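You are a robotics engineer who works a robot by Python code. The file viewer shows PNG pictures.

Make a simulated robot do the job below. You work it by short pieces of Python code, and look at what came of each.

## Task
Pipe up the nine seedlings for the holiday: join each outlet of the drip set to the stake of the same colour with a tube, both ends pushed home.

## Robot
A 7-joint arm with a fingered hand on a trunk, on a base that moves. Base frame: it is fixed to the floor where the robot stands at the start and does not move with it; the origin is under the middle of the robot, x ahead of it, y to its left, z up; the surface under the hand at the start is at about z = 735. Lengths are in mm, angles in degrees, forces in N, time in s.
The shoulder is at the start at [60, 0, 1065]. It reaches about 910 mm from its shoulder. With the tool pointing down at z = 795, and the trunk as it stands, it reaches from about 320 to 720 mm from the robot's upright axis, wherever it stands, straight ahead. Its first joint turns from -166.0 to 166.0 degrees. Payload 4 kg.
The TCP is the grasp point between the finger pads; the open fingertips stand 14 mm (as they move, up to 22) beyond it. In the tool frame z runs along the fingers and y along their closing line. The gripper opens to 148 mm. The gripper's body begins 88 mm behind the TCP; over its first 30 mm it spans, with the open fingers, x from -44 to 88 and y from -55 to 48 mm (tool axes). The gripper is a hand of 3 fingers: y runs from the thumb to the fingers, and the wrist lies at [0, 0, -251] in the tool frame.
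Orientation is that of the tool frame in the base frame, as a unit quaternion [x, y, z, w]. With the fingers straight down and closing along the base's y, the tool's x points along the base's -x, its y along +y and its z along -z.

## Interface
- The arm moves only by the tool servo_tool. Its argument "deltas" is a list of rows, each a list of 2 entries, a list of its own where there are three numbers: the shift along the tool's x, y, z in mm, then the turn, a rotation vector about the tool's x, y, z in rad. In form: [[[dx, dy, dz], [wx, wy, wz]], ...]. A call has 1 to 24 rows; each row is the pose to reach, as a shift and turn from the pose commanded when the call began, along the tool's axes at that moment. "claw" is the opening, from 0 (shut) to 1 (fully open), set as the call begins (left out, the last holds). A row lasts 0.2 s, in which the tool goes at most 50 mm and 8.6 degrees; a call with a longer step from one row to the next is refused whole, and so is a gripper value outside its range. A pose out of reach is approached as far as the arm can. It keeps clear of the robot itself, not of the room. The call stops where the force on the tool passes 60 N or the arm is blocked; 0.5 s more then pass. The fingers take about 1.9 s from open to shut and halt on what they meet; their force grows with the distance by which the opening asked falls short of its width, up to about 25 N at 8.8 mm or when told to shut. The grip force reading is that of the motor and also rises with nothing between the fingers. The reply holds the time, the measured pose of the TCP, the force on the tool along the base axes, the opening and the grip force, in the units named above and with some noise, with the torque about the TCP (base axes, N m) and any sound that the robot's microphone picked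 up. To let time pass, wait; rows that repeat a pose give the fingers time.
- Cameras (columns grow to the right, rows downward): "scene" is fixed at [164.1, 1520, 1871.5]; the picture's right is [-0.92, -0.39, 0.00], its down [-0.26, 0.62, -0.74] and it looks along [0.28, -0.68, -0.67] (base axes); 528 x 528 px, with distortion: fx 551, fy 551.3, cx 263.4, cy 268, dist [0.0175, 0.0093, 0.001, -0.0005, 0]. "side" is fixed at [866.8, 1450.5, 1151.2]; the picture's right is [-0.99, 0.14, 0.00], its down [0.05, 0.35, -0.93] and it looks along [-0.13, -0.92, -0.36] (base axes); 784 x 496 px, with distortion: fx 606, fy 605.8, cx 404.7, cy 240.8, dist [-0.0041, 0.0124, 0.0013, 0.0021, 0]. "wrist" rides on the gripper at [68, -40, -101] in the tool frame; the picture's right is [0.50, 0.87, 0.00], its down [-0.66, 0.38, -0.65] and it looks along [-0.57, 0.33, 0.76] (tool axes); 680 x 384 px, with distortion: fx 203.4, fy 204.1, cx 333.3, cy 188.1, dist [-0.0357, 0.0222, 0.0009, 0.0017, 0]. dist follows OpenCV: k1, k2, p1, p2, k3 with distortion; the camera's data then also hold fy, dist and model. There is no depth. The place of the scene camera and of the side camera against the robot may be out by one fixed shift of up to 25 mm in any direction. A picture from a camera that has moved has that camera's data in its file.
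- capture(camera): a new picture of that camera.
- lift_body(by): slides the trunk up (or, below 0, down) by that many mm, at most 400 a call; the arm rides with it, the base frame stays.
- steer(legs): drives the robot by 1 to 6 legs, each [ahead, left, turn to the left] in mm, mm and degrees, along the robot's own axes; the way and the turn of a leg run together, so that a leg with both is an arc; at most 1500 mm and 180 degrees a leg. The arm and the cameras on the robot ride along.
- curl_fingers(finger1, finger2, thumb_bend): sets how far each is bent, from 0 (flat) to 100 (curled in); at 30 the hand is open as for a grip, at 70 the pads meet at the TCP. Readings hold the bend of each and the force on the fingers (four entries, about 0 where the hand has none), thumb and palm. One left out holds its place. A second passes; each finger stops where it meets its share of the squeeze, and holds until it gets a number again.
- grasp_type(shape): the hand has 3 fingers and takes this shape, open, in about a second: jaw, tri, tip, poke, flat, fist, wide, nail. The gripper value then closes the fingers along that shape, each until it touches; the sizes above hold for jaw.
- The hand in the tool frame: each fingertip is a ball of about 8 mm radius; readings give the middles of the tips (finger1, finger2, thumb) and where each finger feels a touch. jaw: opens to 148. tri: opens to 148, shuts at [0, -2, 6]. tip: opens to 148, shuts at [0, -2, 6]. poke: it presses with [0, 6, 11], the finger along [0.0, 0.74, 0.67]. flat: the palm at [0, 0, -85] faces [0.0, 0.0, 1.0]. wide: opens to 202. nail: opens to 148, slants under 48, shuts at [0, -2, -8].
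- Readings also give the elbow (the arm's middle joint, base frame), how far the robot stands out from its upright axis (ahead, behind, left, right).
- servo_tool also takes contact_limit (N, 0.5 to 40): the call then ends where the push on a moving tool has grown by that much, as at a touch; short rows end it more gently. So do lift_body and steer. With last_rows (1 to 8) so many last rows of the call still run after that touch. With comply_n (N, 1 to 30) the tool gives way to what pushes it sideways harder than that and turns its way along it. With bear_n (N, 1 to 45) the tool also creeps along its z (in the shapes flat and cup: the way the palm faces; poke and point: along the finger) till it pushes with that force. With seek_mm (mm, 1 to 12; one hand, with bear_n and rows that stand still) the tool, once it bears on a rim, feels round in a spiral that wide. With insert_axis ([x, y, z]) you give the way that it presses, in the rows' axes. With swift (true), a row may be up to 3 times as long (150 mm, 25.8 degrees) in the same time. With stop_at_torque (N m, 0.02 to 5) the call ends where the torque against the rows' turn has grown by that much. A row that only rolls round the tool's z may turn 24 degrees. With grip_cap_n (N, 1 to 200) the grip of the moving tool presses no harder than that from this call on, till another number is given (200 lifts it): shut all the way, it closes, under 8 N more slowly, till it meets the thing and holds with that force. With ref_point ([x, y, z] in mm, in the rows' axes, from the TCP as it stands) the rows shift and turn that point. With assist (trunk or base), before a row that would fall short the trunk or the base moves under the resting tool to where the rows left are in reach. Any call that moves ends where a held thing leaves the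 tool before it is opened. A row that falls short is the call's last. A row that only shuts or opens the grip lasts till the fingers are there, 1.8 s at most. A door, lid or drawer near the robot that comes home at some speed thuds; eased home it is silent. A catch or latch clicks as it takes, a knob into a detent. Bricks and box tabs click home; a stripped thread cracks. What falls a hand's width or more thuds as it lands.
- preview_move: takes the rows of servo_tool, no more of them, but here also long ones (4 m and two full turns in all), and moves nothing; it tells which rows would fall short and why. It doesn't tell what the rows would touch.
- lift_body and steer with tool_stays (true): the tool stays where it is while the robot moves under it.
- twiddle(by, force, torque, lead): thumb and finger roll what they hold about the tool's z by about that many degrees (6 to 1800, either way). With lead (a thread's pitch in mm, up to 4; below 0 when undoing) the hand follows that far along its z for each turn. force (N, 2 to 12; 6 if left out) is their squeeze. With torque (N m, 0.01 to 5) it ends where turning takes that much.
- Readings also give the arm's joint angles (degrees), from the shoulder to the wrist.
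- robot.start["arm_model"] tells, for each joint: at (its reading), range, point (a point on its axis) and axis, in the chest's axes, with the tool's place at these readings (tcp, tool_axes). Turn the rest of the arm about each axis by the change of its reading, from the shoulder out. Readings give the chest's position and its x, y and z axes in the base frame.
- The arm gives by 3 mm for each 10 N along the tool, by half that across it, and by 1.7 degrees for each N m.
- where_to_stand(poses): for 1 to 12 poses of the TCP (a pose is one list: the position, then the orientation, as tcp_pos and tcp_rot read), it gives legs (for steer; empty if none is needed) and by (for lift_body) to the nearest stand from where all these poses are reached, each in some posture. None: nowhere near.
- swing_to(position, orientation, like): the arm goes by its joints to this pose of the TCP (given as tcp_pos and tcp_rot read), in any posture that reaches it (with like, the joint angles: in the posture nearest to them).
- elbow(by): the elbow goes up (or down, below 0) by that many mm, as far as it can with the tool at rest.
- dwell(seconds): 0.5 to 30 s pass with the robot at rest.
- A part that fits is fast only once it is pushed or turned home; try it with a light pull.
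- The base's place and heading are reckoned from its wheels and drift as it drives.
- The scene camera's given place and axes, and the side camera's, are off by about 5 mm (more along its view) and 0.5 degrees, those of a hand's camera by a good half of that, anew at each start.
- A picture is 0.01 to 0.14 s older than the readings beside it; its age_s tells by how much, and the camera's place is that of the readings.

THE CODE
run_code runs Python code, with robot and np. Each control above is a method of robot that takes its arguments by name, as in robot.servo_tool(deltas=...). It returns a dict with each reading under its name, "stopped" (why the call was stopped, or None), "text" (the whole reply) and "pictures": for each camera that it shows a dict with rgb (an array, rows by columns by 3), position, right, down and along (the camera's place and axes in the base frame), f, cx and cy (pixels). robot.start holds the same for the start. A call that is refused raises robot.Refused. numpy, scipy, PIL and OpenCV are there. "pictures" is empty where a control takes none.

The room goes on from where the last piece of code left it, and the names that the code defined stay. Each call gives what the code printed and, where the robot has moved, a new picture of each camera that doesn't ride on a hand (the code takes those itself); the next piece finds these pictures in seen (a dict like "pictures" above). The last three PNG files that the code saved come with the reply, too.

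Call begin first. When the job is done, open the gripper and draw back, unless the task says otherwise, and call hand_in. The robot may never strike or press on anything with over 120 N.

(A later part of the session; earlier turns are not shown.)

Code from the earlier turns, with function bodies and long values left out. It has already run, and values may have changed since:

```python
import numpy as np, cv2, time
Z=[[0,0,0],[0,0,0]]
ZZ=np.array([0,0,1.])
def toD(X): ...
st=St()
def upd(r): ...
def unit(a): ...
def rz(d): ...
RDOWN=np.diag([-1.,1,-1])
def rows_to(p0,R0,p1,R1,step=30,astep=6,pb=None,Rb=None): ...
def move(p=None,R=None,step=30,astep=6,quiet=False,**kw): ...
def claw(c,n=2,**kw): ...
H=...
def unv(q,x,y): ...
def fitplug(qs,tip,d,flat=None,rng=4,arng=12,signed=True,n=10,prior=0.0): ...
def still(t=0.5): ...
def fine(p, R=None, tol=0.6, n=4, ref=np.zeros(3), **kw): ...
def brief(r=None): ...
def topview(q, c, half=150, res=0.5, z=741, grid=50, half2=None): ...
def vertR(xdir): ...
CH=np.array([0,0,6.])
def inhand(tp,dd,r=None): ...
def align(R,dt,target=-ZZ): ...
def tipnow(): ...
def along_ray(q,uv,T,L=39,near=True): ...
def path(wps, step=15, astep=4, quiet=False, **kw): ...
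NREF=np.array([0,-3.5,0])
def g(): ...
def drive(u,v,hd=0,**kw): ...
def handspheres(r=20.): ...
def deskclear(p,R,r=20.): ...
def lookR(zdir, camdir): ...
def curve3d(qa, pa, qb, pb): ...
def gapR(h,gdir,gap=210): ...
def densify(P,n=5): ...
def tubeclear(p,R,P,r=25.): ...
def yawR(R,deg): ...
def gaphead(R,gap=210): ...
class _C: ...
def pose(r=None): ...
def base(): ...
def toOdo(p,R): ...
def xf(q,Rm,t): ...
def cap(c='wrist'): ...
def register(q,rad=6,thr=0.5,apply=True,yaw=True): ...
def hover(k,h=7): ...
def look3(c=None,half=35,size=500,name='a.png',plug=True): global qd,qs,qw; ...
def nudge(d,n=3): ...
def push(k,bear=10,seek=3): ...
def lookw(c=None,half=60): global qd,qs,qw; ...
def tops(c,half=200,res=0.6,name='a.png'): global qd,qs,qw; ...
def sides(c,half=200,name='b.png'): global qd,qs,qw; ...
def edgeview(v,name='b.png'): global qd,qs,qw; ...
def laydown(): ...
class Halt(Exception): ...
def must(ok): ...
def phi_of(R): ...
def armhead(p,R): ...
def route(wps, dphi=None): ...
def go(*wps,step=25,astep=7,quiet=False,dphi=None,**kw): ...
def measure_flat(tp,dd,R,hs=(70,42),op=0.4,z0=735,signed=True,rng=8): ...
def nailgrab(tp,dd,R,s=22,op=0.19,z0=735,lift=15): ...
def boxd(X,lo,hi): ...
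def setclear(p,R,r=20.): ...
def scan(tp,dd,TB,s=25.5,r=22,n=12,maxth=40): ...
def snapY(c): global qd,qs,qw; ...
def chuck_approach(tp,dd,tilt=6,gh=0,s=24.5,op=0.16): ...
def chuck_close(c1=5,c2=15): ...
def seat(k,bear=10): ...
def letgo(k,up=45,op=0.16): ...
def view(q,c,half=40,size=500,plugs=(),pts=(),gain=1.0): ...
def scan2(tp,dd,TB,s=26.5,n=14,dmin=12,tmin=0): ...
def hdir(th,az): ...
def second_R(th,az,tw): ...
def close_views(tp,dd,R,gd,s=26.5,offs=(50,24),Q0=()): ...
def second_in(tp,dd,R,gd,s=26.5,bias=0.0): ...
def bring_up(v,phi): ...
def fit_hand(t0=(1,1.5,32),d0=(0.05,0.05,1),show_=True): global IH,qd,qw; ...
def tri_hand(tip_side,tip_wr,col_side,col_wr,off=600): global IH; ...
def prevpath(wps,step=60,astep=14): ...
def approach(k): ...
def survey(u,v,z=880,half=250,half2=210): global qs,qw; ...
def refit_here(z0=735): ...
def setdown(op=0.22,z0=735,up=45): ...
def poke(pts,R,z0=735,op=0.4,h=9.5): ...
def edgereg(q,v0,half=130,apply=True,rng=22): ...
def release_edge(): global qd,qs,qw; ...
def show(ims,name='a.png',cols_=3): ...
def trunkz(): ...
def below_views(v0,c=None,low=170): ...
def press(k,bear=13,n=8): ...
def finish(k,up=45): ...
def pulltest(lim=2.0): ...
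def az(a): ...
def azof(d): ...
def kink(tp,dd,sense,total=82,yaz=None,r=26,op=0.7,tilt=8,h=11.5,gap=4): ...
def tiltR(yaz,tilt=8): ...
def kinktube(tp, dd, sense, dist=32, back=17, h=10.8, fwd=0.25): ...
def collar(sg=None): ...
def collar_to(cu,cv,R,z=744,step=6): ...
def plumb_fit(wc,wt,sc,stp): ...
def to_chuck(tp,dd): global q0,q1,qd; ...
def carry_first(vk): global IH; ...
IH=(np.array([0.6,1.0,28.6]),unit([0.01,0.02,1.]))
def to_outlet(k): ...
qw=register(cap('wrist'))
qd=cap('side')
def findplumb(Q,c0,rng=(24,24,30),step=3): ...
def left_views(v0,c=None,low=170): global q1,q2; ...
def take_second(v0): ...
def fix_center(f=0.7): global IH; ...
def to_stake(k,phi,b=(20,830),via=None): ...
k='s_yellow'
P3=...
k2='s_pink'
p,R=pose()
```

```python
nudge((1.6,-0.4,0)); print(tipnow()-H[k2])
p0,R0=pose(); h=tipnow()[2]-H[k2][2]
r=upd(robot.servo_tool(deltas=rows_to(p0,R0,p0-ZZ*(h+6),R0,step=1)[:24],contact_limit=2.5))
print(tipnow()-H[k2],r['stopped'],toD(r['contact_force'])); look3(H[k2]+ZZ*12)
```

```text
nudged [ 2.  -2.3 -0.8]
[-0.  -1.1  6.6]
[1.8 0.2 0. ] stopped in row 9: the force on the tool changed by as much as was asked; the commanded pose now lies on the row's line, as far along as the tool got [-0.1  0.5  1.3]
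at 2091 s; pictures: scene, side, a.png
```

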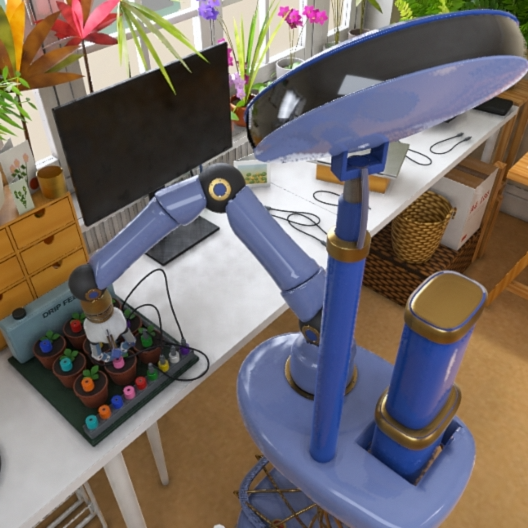

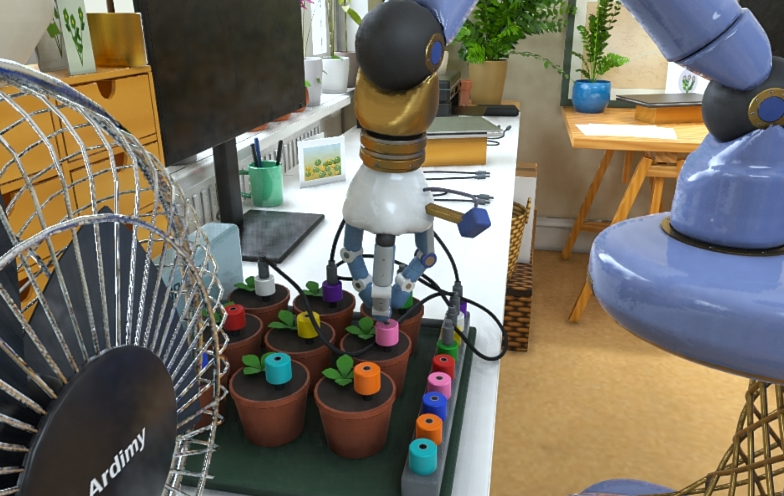

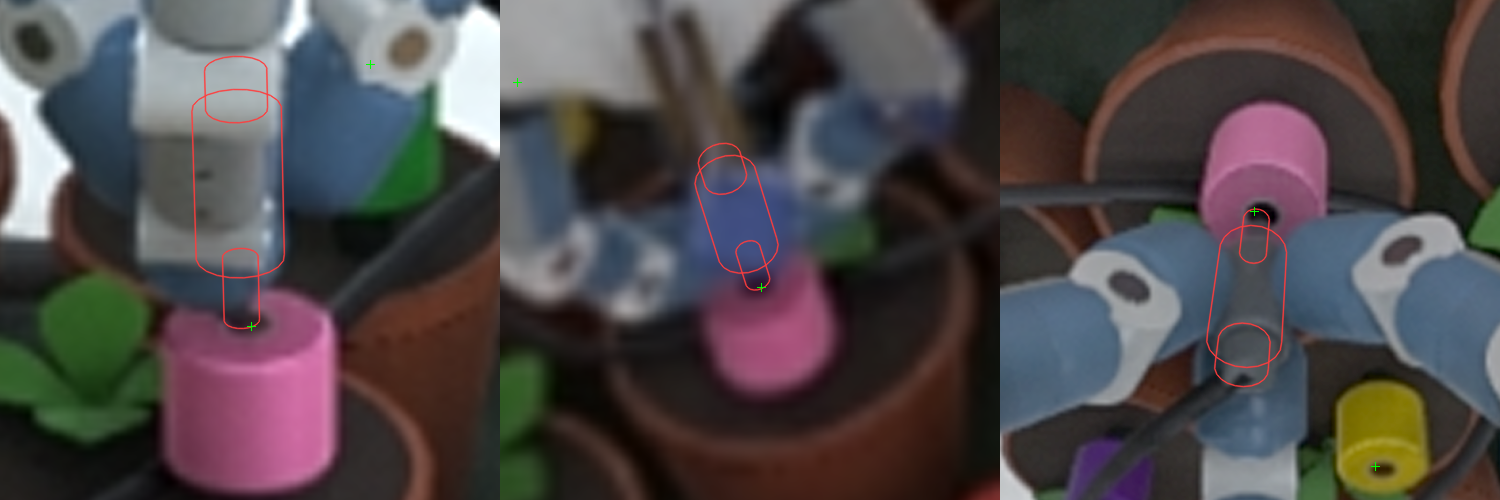

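```python
nudge((-2.2,1.4,0.8)); print(tipnow()-H[k2])
p0,R0=pose()
r=upd(robot.servo_tool(deltas=[Z]*6,bear_n=3,seek_mm=3,insert_axis=[float(x) for x in R0.T@-ZZ]))
print(tipnow()-H[k2]); brief(); g(); look3(H[k2]+ZZ*12)
```

```text
nudged [-1.6  1.4  1.4]
[-0.2  1.2  2.1]
[-0.   0.8 -4.7]
t 2109.1 p [ 472.2 1113.   861.4] F [-0.4  0.2  1.9] w 8.8 10.1 J [-4, 42, 47, 100, -45, 58, 32] ['touch: [[7.2, 3.9, 5.9], [-3.3, 2.1, 4.9], [1.0, -6.2, 4.6]]', 'the tool went since the first touch: [-0.9, -0.8, -3.2]']
w 8.8 [[11.4, 6.4, 6.4], [-8.2, 5.2, 6.0], [0.3, -11.1, 4.4]] [10.0, 8.4] 8.8
at 2110 s; pictures: scene, side, a.png
```

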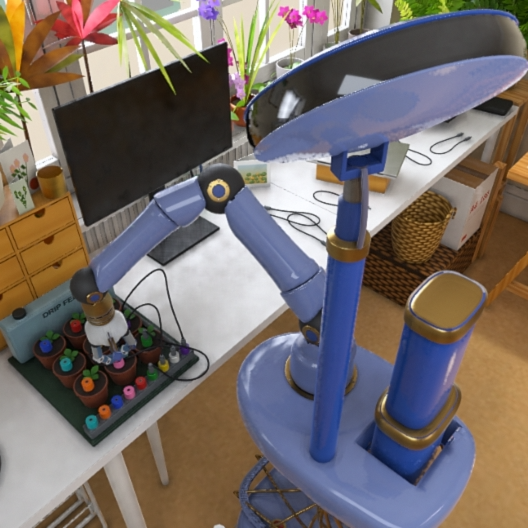

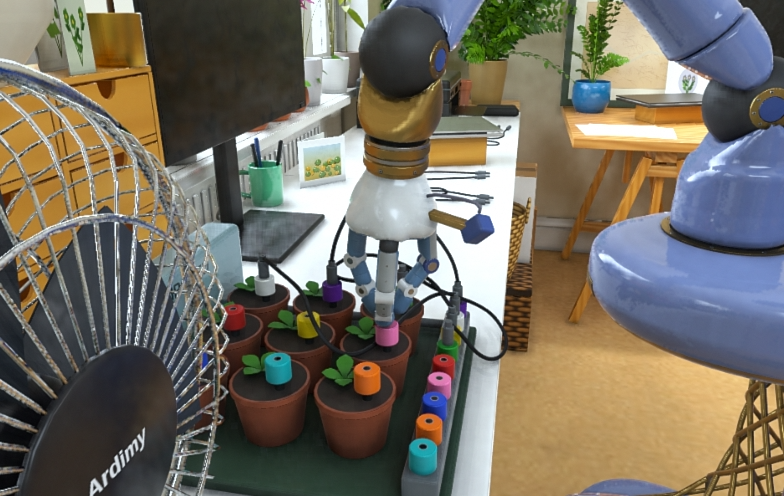

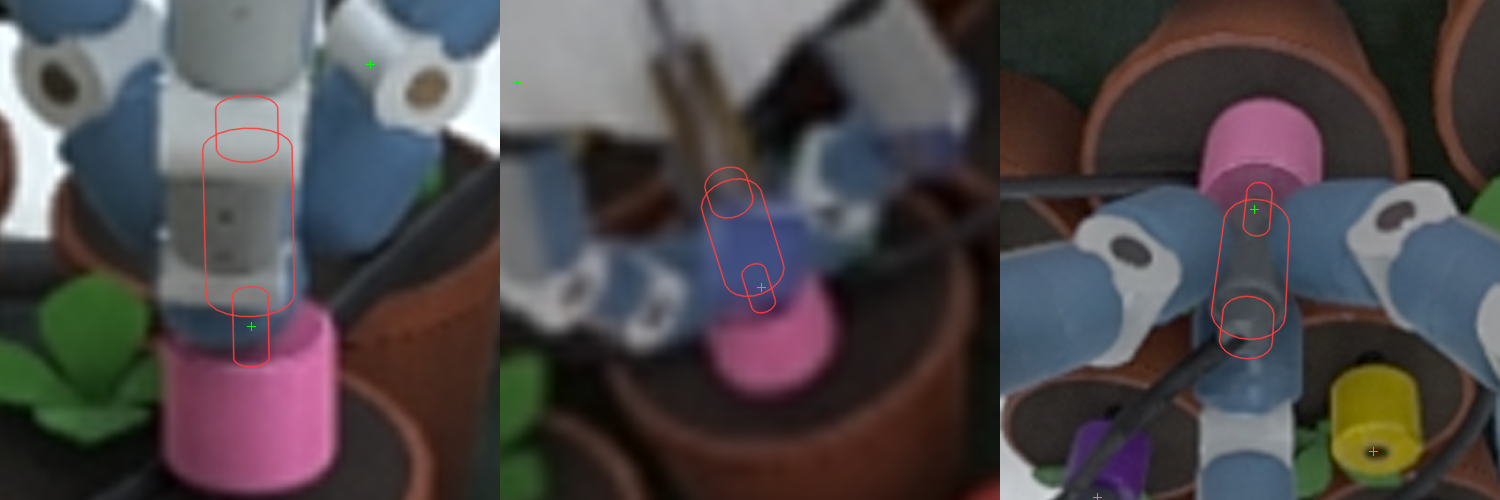

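```python
t=tipnow(); Rv=RDOWN@rz(50)
claw(0.14,n=3,grip_cap_n=200); q_a=cap('wrist')
c=np.array([t[0],t[1],t[2]+27.3])
move(c-Rv@CH,Rv,step=3,astep=2,quiet=True); print(fine(c,Rv,ref=CH,tol=0.6,n=4)); q_b=cap('wrist')
chuck_close(5,14); IH=inhand(t,-ZZ); print(IH)
p,R=pose(); must(path([(p+ZZ*10,R)],step=1.5,quiet=True,contact_limit=8)); brief()
go((p+ZZ*40,R),step=8,quiet=True); g(); look3(half=40)
show([view(q,t+ZZ*19,35,450,plugs=[(t,-ZZ)],gain=1.4) for q in (q_a,q_b)],'b.png')
```

```text
[-0.  -0.2  0.2]
w 11.2 [[10.7, 7.1, 6.6], [-10.1, 6.1, 3.6], [-0.2, -13.1, 5.2]] [3.4, 2.1] 3.1
w 10.3 [[9.7, 7.4, 4.9], [-10.5, 4.8, 5.6], [0.0, -11.5, 4.8]] [9.5, 7.5] 9.1
[[5.8, 3.2, 5.5], [-5.3, 3.0, 5.2], [2.3, -7.5, 4.7]]
(array([ 1.2,  0.5, 33.2]), array([ 0., -0.,  1.]))
t 2117.4 p [ 471.1 1113.8  877.5] F [-0.9  1.  -0.1] w 9.4 9.9 J [2, 42, 51, 98, -38, 58, 24] ['touch: [[6.1, 2.8, 5.3], [-5.1, 3.2, 5.1], [1.4, -7.0, 4.8]]']
w 9.9 [[10.6, 7.3, 5.4], [-8.5, 5.4, 5.1], [0.0, -11.5, 4.8]] [9.7, 8.7] 9.6
at 2119 s; pictures: scene, side, a.png, b.png
```

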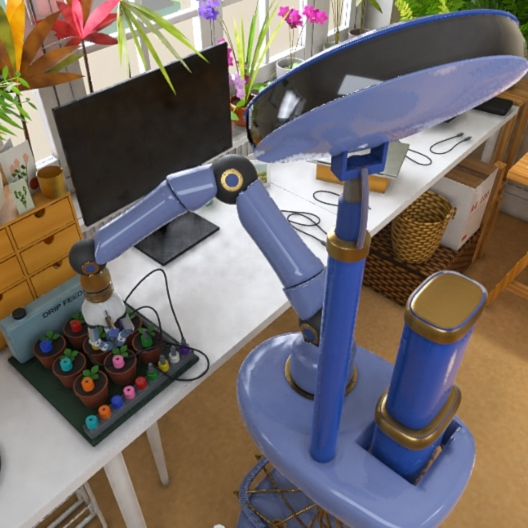

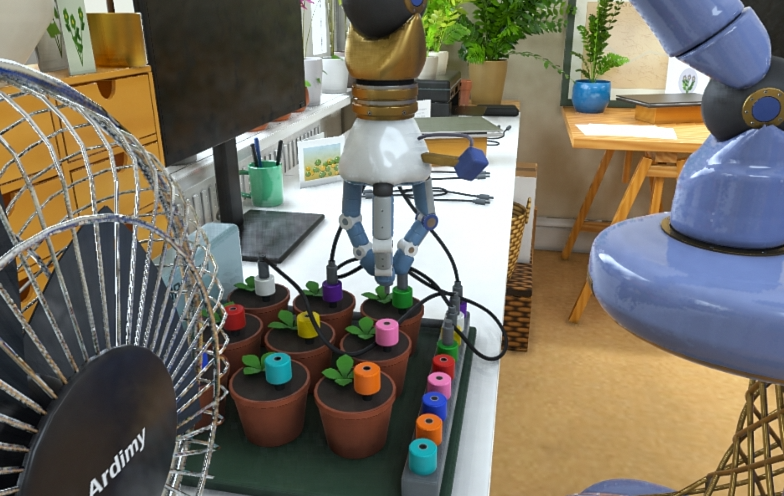

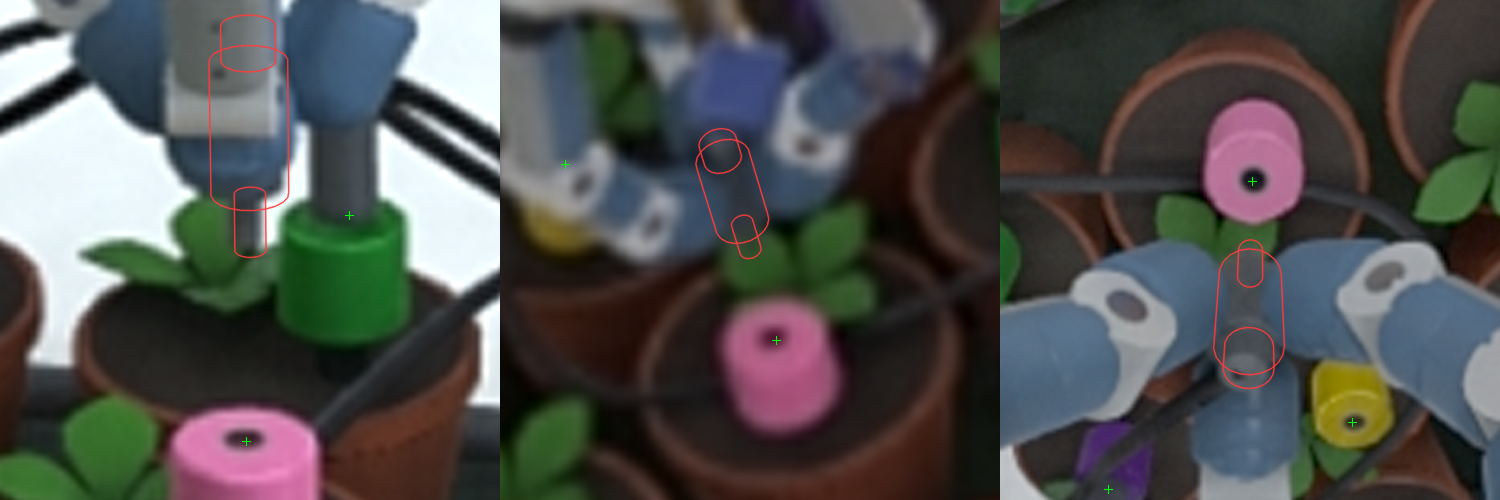

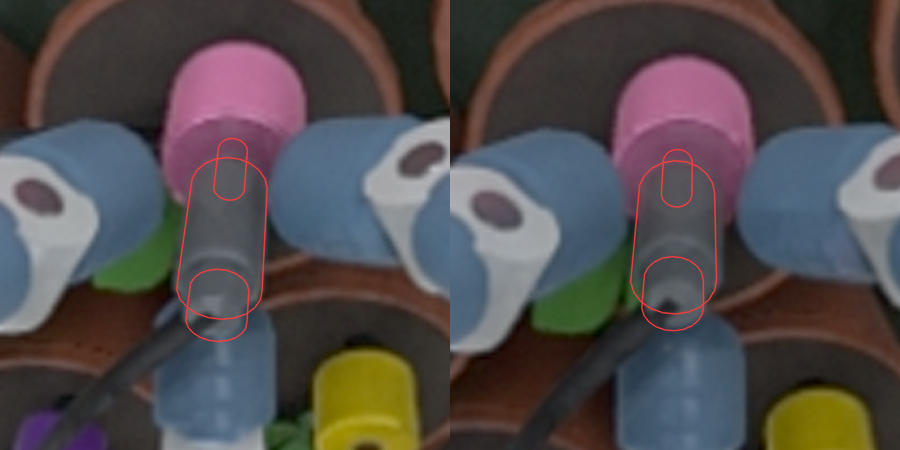

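```python
p,R=pose(); R=align(R,IH[1]); side=az(213)
go((H[k]+side*22+ZZ*45-R@IH[0],R),(H[k]+side*22+ZZ*20-R@IH[0],R),step=10,quiet=True); still(); register(cap('wrist'),rad=5)
print(fine(H[k]+side*20+ZZ*2.2,R,ref=IH[0],tol=0.7,n=4))
must(path([(H[k]+ZZ*2.0-R@IH[0],R)],step=3,quiet=True,contact_limit=2.5))
print(fine(H[k]+ZZ*2.0,R,ref=IH[0],tol=0.6,n=4)); look3()
```

```text
reg [('s_pink', [0.8, -1.0]), ('s_cyan', [0.5, -2.0]), ('s_blue', [0.0, -1.2])]
shift [ 0.6 -1.3] yaw -0.03 n 3
[-0.1  0.1  0.7]
[-0.2  1.3 -1.1]
at 2130 s; pictures: scene, side, a.png
```

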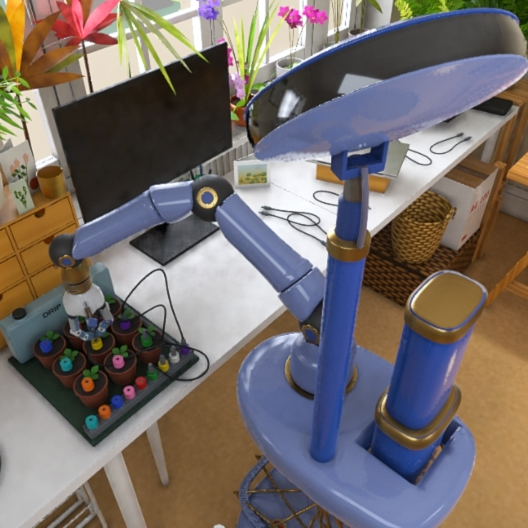

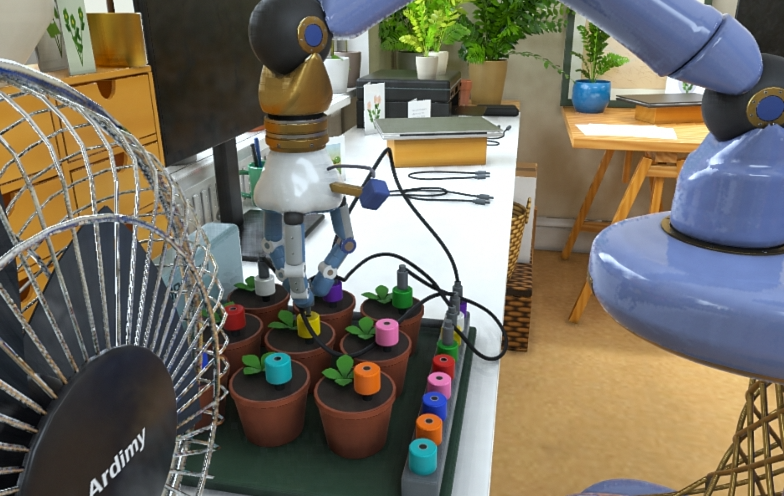

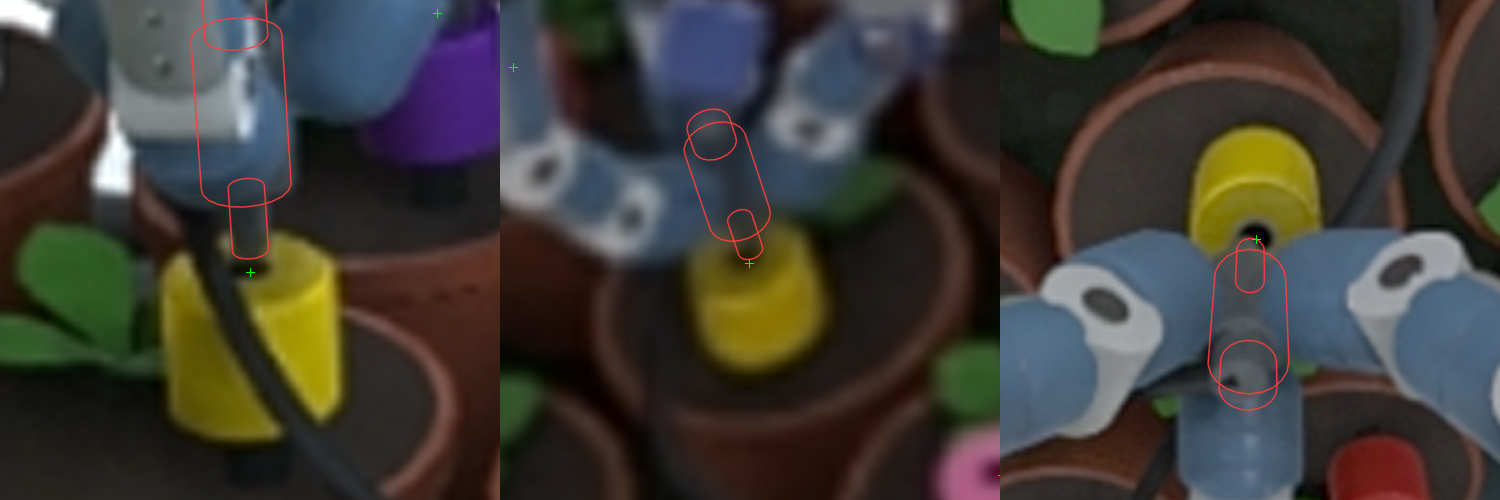

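```python
nudge((-0.5,1.0,0)); finish(k,up=60)
```

```text
nudged [ 0.9 -0.5 -0.1]
touch: tip rel [ 1.1  0.4 -4.6] stopped in row 9: the force on the tool changed by as much as was asked; the commanded pose now lies on the row's line, as far along as the tool got [-0.6  0.4 -0.7] None
w 9.6 [[7.6, 5.1, 5.2], [-8.5, 3.9, 4.2], [0.5, -10.1, 4.3]] [12.2, 11.5] 10.9
seek: tip rel [  0.4   1.3 -11.1]
t 2141.2 p [ 558.3 1114.1  859.7] F [-0.   0.4  6. ] w 8.7 14.0 J [-2, 54, 47, 78, -39, 66, 14] ['touch: [[6.0, 2.8, 5.7], [-3.4, 2.5, 5.7], [-0.1, -8.7, 4.3]]', 'the tool went since the first touch: [1.1, -0.6, -5.4]', 'heard: snap', 'stopped in row 6: it sank and bears again, or is held from two sides; the commanded pose is now the measured o']
w 8.7 [[7.6, 5.1, 5.2], [-8.6, 3.6, 4.5], [0.7, -10.4, 5.3]] [12.2, 12.5] 11.5
heard snap
pull [(860.2, 1.2), (861.1, -0.8), (861.1, -1.2), (861.1, -2.0), (861.3, -4.5)] None
at 2149 s; pictures: scene, side, a.png
```

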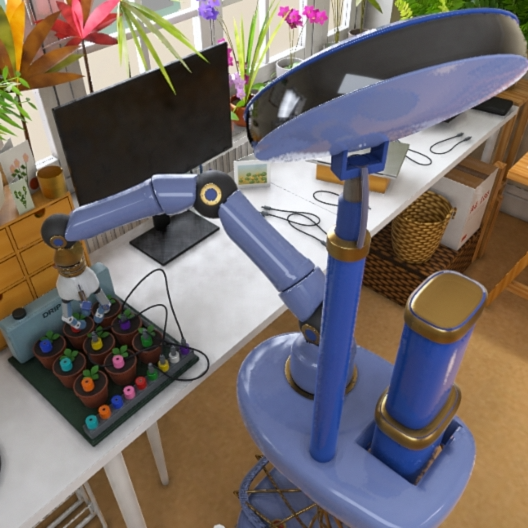

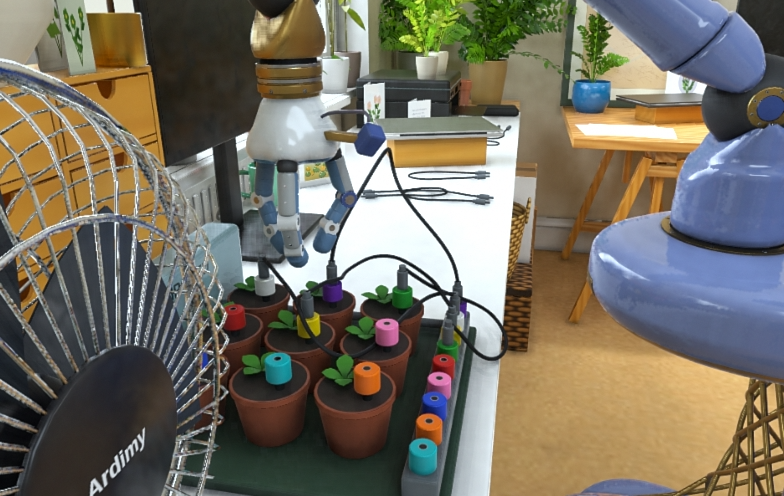

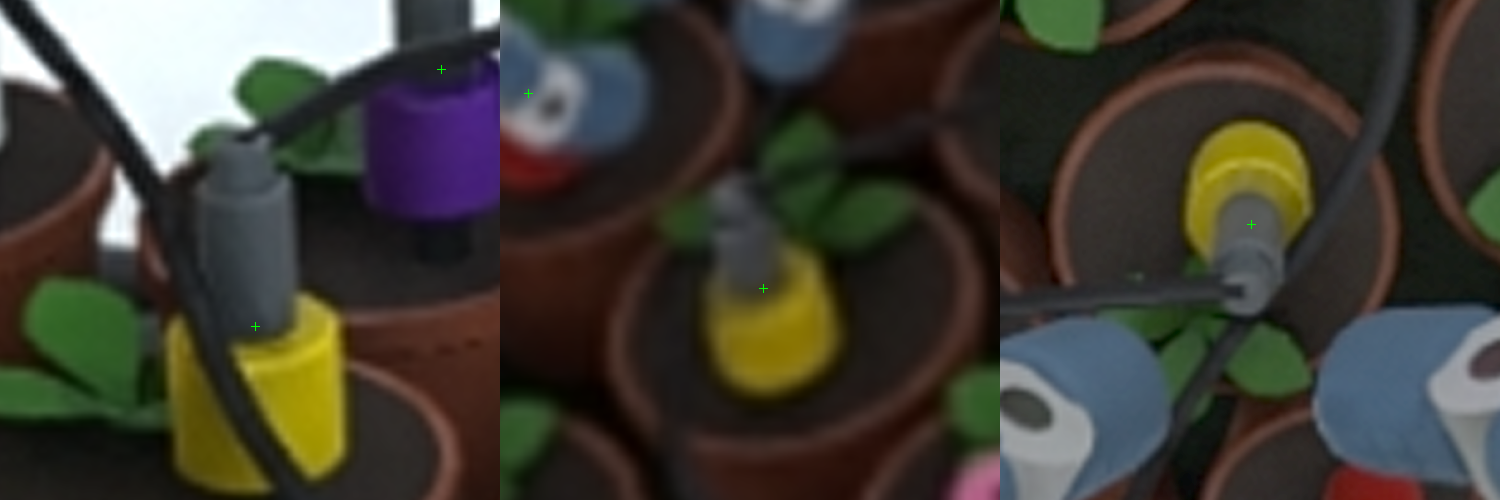

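```python
def leave_set():
    p,R=pose(); go(((p[0]-10,p[1],1050),R),((400,950,1070),RDOWN@rz(0)),step=25,quiet=True)
    bu,bv,_=base()
    if bu>-30: drive(-40,bv)
    go(((310,bv+60,1040),RDOWN@rz(0)),step=25,quiet=True)
leave_set(); drive(-38,200)
survey(530,320,z=850,half=150,half2=170)
show([topview(qw,(600,335),half=45,res=0.18),topview(qw,(530,288),half=45,res=0.18),topview(qw,(600,285),half=45,res=0.18)],'a.png')
```

```text
base [-33.6 838.1   0.6] t 2154.3 p [ 341.1  948.5 1070. ] F [ 0.5 -0.3  0.2] w 23.5 0.0 J [78, 16, 108, 110, -16, 75, -54] []
base [-40.5 196.3   0.9] t 2159.4 p [ 304.7  258.7 1038.7] F [-0.5  0.3  0.3] w 23.5 0.1 J [90, 27, 120, 122, -24, 74, -49] []
t 2164.2 p [529.7 321.4 851. ] F [ 0.6 -0.3 -0.5] w 146.4 0.1 J [13, 58, 46, 72, -35, 77, -26] []
at 2165 s; pictures: scene, side, b.png, a.png
```

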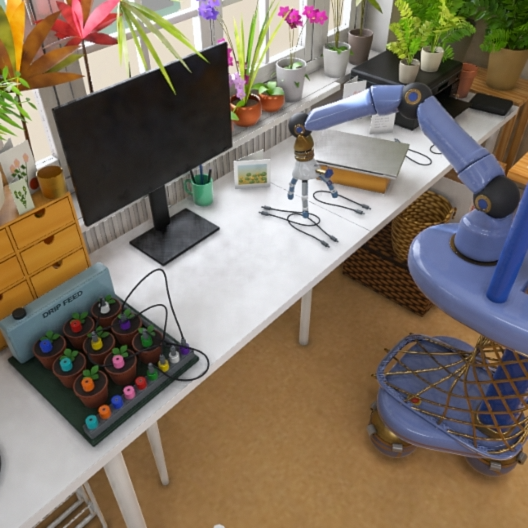

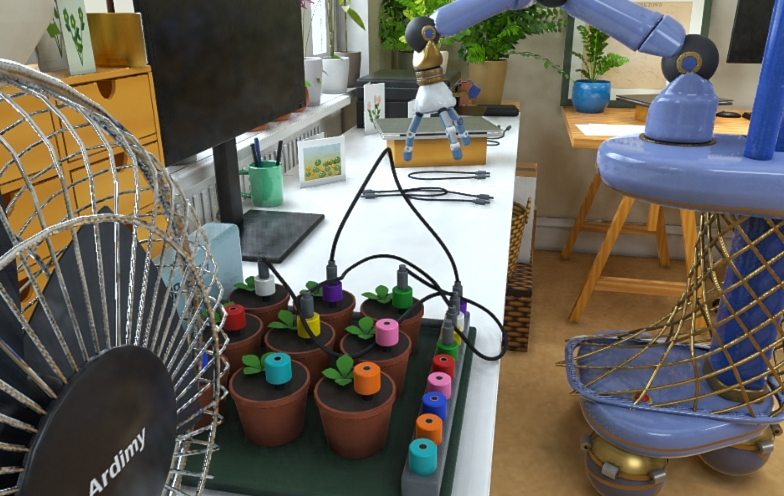

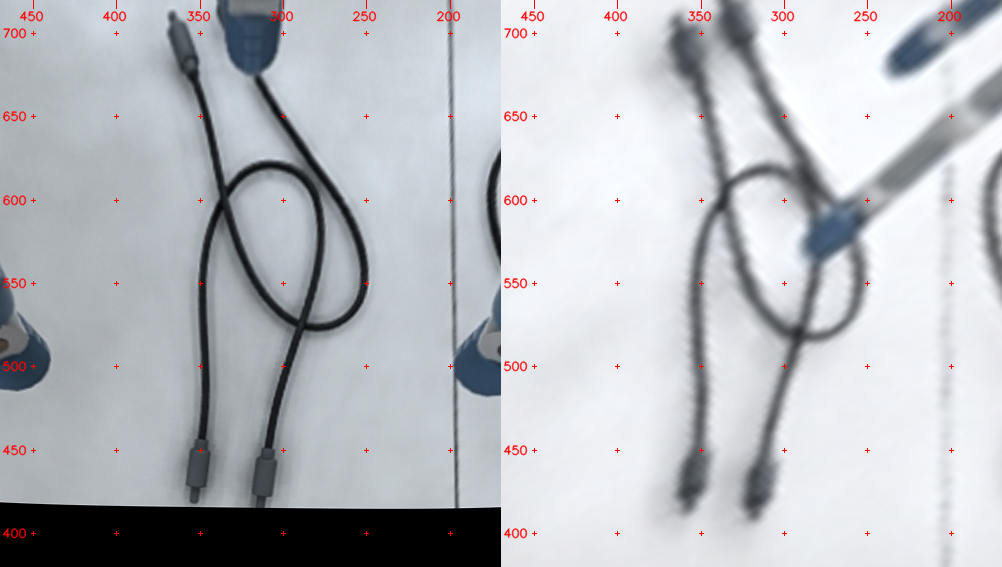

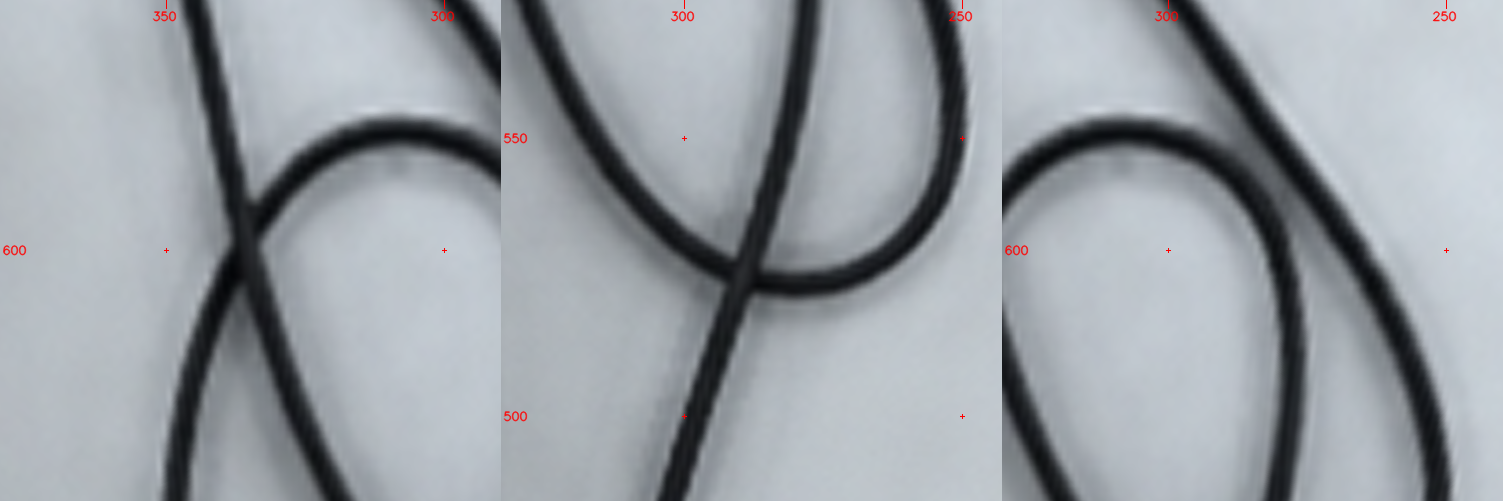

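```python
t2,d2,s_=fitplug([qw],(418,353,742),az(175),flat=742,rng=5,arng=10); print(t2,d2,s_)
def lookdown(c,half=90,res=0.3,z=815):
    global qw
    claw(0.6,n=1); go((np.array([c[0],c[1],z]),pose()[1]),quiet=True); still(); qw=cap('wrist')
    show([topview(qw,c,half=half,res=res,z=741)],'a.png')
kinktube(t2,d2,-1,dist=58,fwd=0.12)
lookdown((455,385))
```

```text
[418.6 353.9 742. ] [-1.   0.1  0. ] 4.312814096939059
7.322296981924788 [[472.0, 331.0], [473.0, 337.0], [473.0, 395.0]]
thumb [  0.7 -60.6   6.1]
down [ 1.3 -0.7  0.6]
at 2178 s; pictures: scene, side, a.png
```

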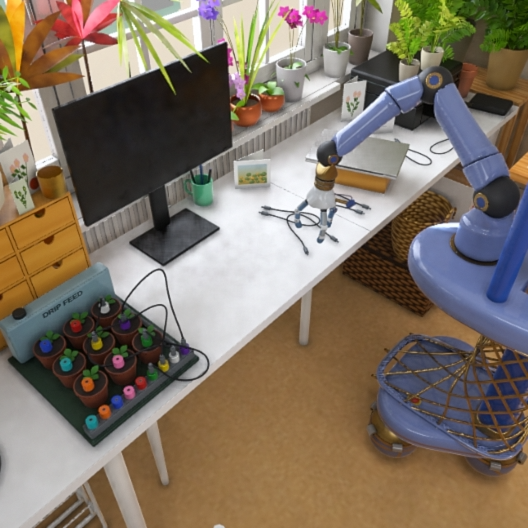

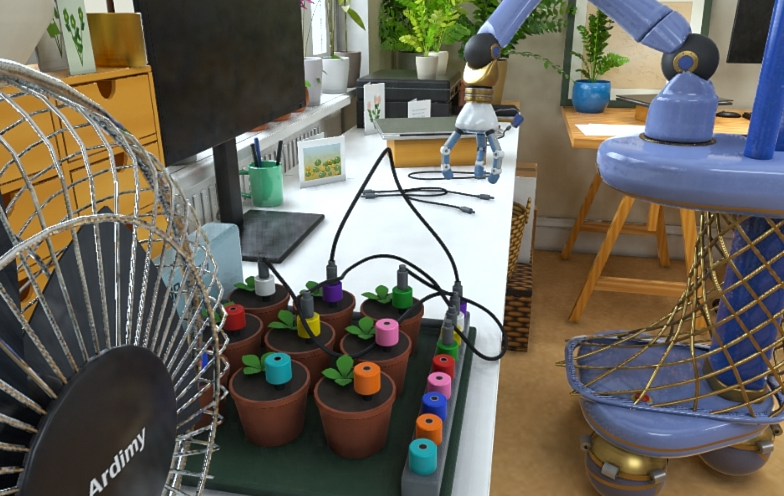

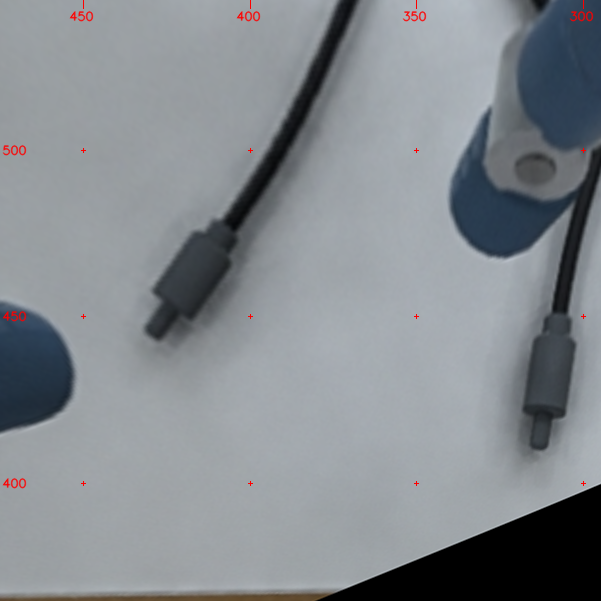

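```python
t3,d3,s_=fitplug([qw],(410,313,742),az(175),flat=742,rng=5,arng=10); print(t3,d3,s_)
t2,d2,s_=fitplug([qw],(444,430,742),az(146),flat=742,rng=5,arng=10); print(t2,d2,s_)
def tap(tp,dd,sense,dist=8):
    c=tp-dd*20; n=az(azof(dd)+sense*90)
    poke([(c-n*21)[:2],(c-n*15)[:2],(c+n*(dist-15))[:2]],tiltR(azof(n)),op=0.7,h=11.5)
tap(t3,d3,-1)
kinktube(t2,d2,-1,dist=45,back=20,fwd=0.3)
lookdown((480,430))
```

```text
[410.4 313.8 742. ] [-1.   0.2  0. ] 4.192934662378075
[443.9 429.2 742. ] [-0.8  0.6  0. ] 4.696655202307095
thumb [ -0.1 -60.3   5.9]
down [-0.1 -1.8 -1.5]
35.42489981485592 [[483.0, 382.0], [486.0, 387.0], [501.0, 431.0]]
thumb [ -0.1 -60.3   5.9]
down [-0.1 -1.3  0.5]
at 2199 s; pictures: scene, side, a.png
```

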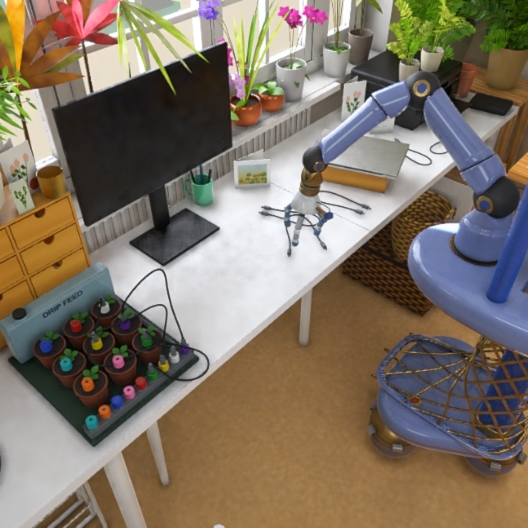

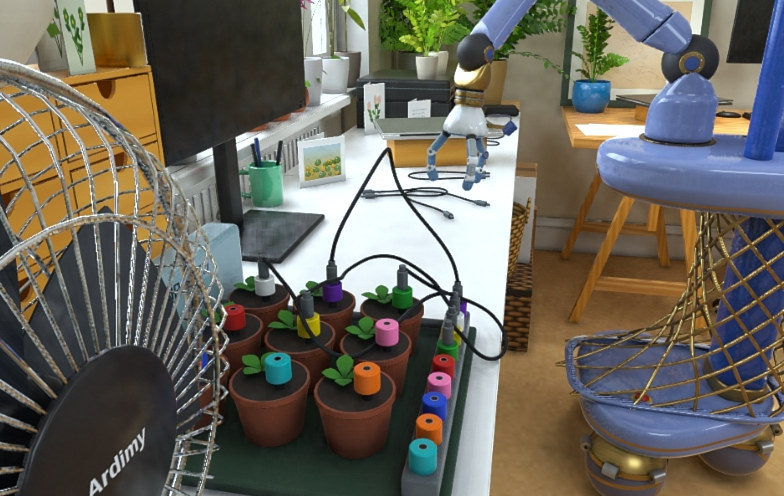

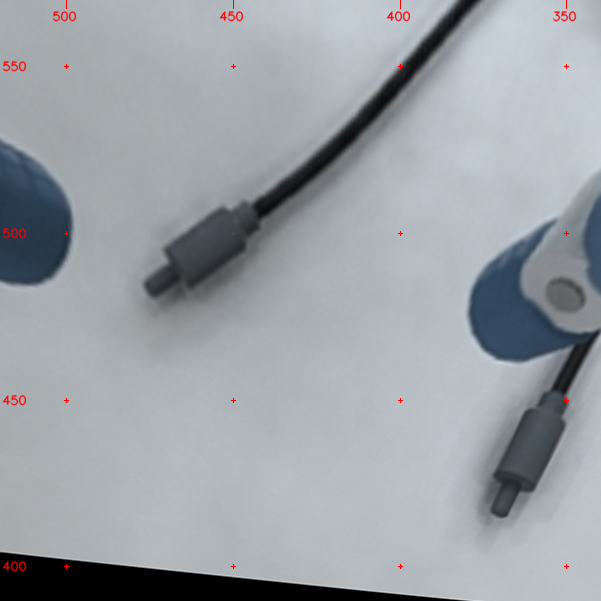

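```python
def bend3(tp,dd,R,s=37,op=0.19,z0=735,cap_=3):
    global qw
    c=tp-dd*s; c[2]=z0+6
    upd(robot.grasp_type(shape='nail')); claw(op)
    go((c+ZZ*45-R@NREF,R),(c+ZZ*22-R@NREF,R),step=20,quiet=True)
    fine(c+ZZ*8,R,ref=NREF,tol=0.8)
    p0,R0=pose()
    r=upd(robot.servo_tool(deltas=rows_to(p0,R0,p0-ZZ*22,R0,step=2),contact_limit=2.5)); print('touch z %.1f'%(pose()[0][2]-z0),r.get('touch'))
    qa=cap('wrist')
    r=claw(0.0,n=8,grip_cap_n=cap_,bear_n=1.5); g(); print(r.get('touch')); qb=cap('wrist')
    claw(0.17,n=4,grip_cap_n=200); p0,R0=pose(); go((p0+ZZ*50,R0),step=8,quiet=True); still(); qw=cap('wrist')
    show([view(qa,c,45,450,gain=1.3),view(qb,c,45,450,gain=1.3),topview(qw,c,half=70,res=0.31)],'a.png')
t2,d2,s_=fitplug([qw],(483,476,742),az(126),flat=742,rng=5,arng=10); print(t2,d2,s_)
bend3(t2,d2,vertR(d2))
```

```text
[482.1 475.6 742. ] [-0.6  0.8  0. ] 4.21528729944598
touch z -0.7 [[15.6, 7.7, 0.7], None, [0.1, -22.1, -0.5]]
w 8.7 [[11.9, 7.3, -8.8], [-1.9, 2.4, -8.1], [0.0, -15.6, -7.3]] [1.3, 0.1] 2.2
[[9.4, 2.0, -8.3], None, [3.2, -12.0, -4.7]]
at 2214 s; pictures: scene, side, a.png
```

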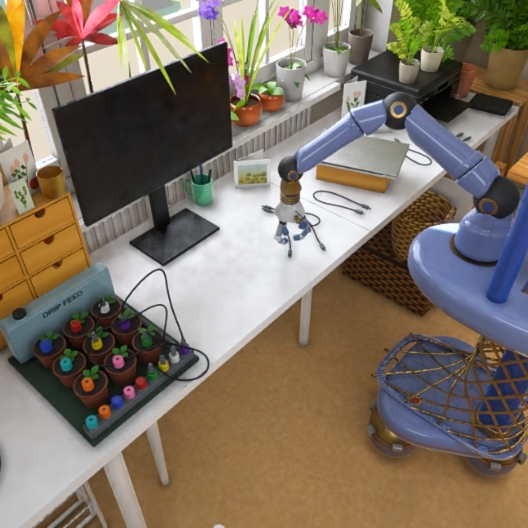

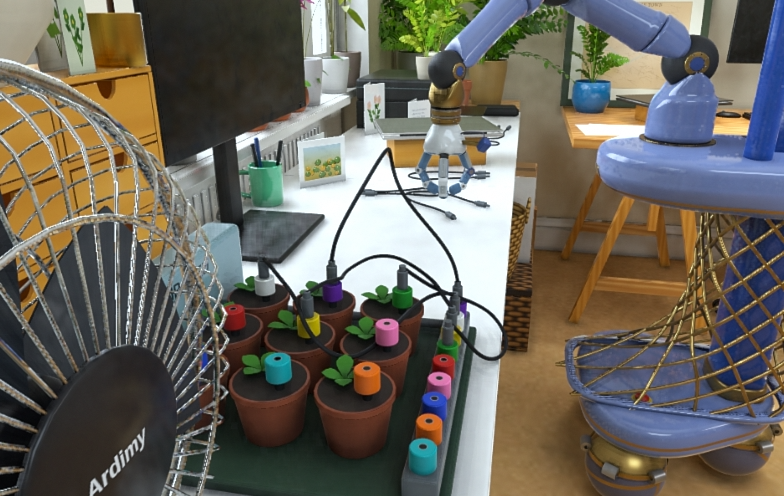

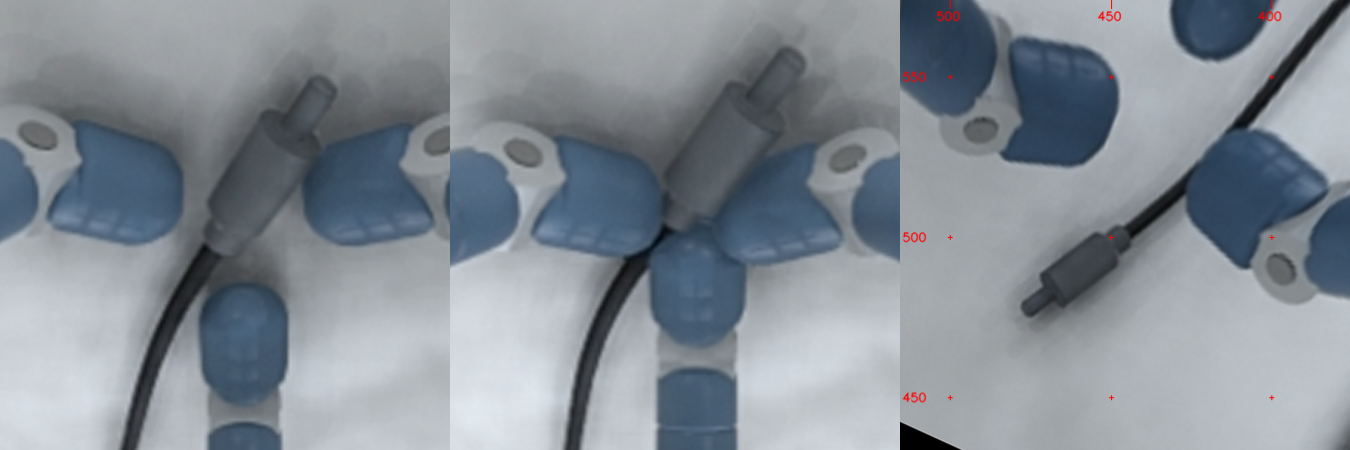

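```python
t2,d2,s_=fitplug([qw],(477,478,742),az(124),flat=742,rng=5,arng=10); print(t2,d2,s_)
Rm=vertR(d2); ok=nailgrab(t2,d2,Rm); print(ok)
if ok:
    R1=vertR(az(105)); go(((505,520,752),R1),step=8)
    drive(-40,330); g(); tops((560,480),half=250,res=0.8)
```

```text
[476.6 477.2 742. ] [-0.6  0.8  0. ] 3.9429962340858986
touch z -0.8 [None, [-15.8, 8.6, 0.1], [0.1, -22.4, 0.0]]
w 15.5 [[12.5, 7.0, -8.5], [-12.0, 7.0, -9.4], [-0.8, -16.4, -8.1]] [2.3, 4.1, 0.1, 0.0, 5.4, 0.0] [[10.6, 1.2, -7.9], [-8.6, 1.8, -8.4], [0.7, -11.2, -6.7]]
True
t 2228.9 p [505.5 520.8 752.6] F [ 0.1  0.4 -0.2] w 14.8 6.5 J [-16, 63, 30, 70, -33, 55, 37] ['touch: [[9.4, 0.9, -7.8], [-7.1, 2.9, -7.6], [0.0, -11.2, -7.2]]']
base [-40.9 327.    1. ] t 2230.9 p [504.8 651.7 753.8] F [0.7 0.2 0.3] w 14.8 6.6 J [-16, 63, 30, 70, -33, 55, 37] ['touch: [[8.4, 0.9, -7.9], [-8.3, 2.5, -8.2], [1.4, -11.2, -7.1]]']
w 14.8 [[9.6, 7.7, -10.7], [-11.7, 7.9, -9.4], [0.2, -15.8, -8.4]] [2.4, 4.3] 5.2
at 2232 s; pictures: scene, side, a.png
```

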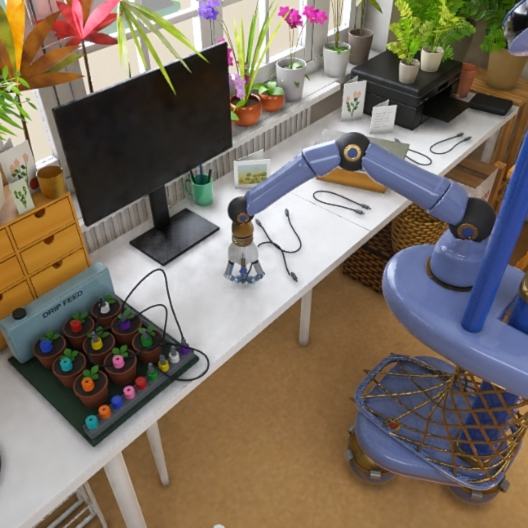

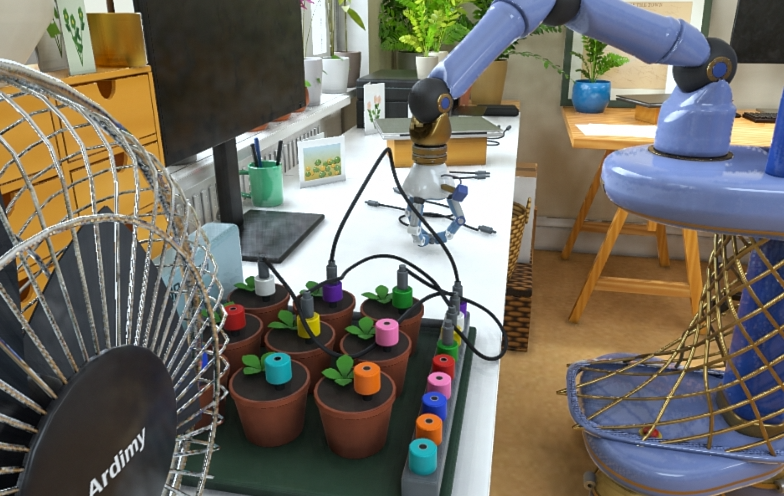

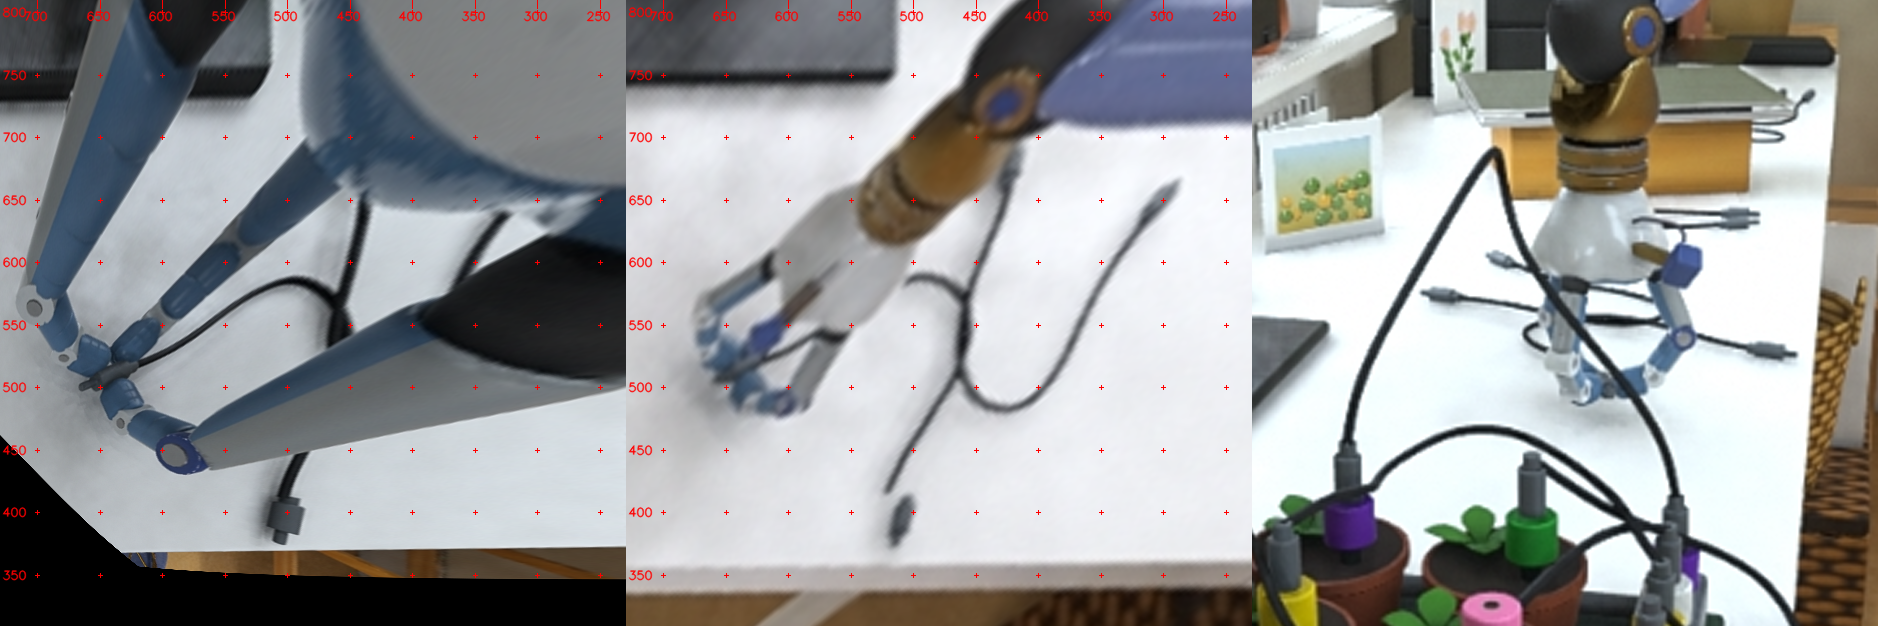

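```python
p,R=pose()
go(((540,600,850),R),((560,540,980),R),step=14); g(); qd=cap('side'); qs=cap('scene')
go(((560,560,1070),R),step=14); still(0.5); g(); qd2=cap('side'); qs2=cap('scene')
show([view(qd,(540,500,850),200,600),view(qs,(540,480,800),220,600),view(qs2,(540,480,850),240,600)],'a.png')
```

```text
t 2239.9 p [559.2 539.3 979.6] F [ 1.  -0.3 -0.3] w 14.7 5.8 J [-3, 46, 36, 60, -26, 80, 20] ['touch: [[7.5, 0.6, -7.6], [-7.7, 2.4, -7.9], [1.0, -11.0, -8.0]]']
w 14.7 [[8.6, 6.6, -10.7], [-10.2, 7.1, -8.9], [0.2, -15.8, -8.4]] [2.8, 3.7] 5.1
t 2242.7 p [ 561.6  561.5 1069.3] F [-0.6 -0.5 -0.3] w 14.8 6.3 J [-12, 50, 34, 35, -26, 100, 17] ['touch: [[8.1, 2.0, -7.4], [-7.3, 1.8, -6.7], [1.1, -11.3, -7.7]]']
w 14.8 [[8.6, 6.6, -10.7], [-10.2, 7.1, -8.9], [0.2, -15.8, -8.4]] [2.8, 3.2] 5.1
at 2244 s; pictures: scene, side, a.png
```

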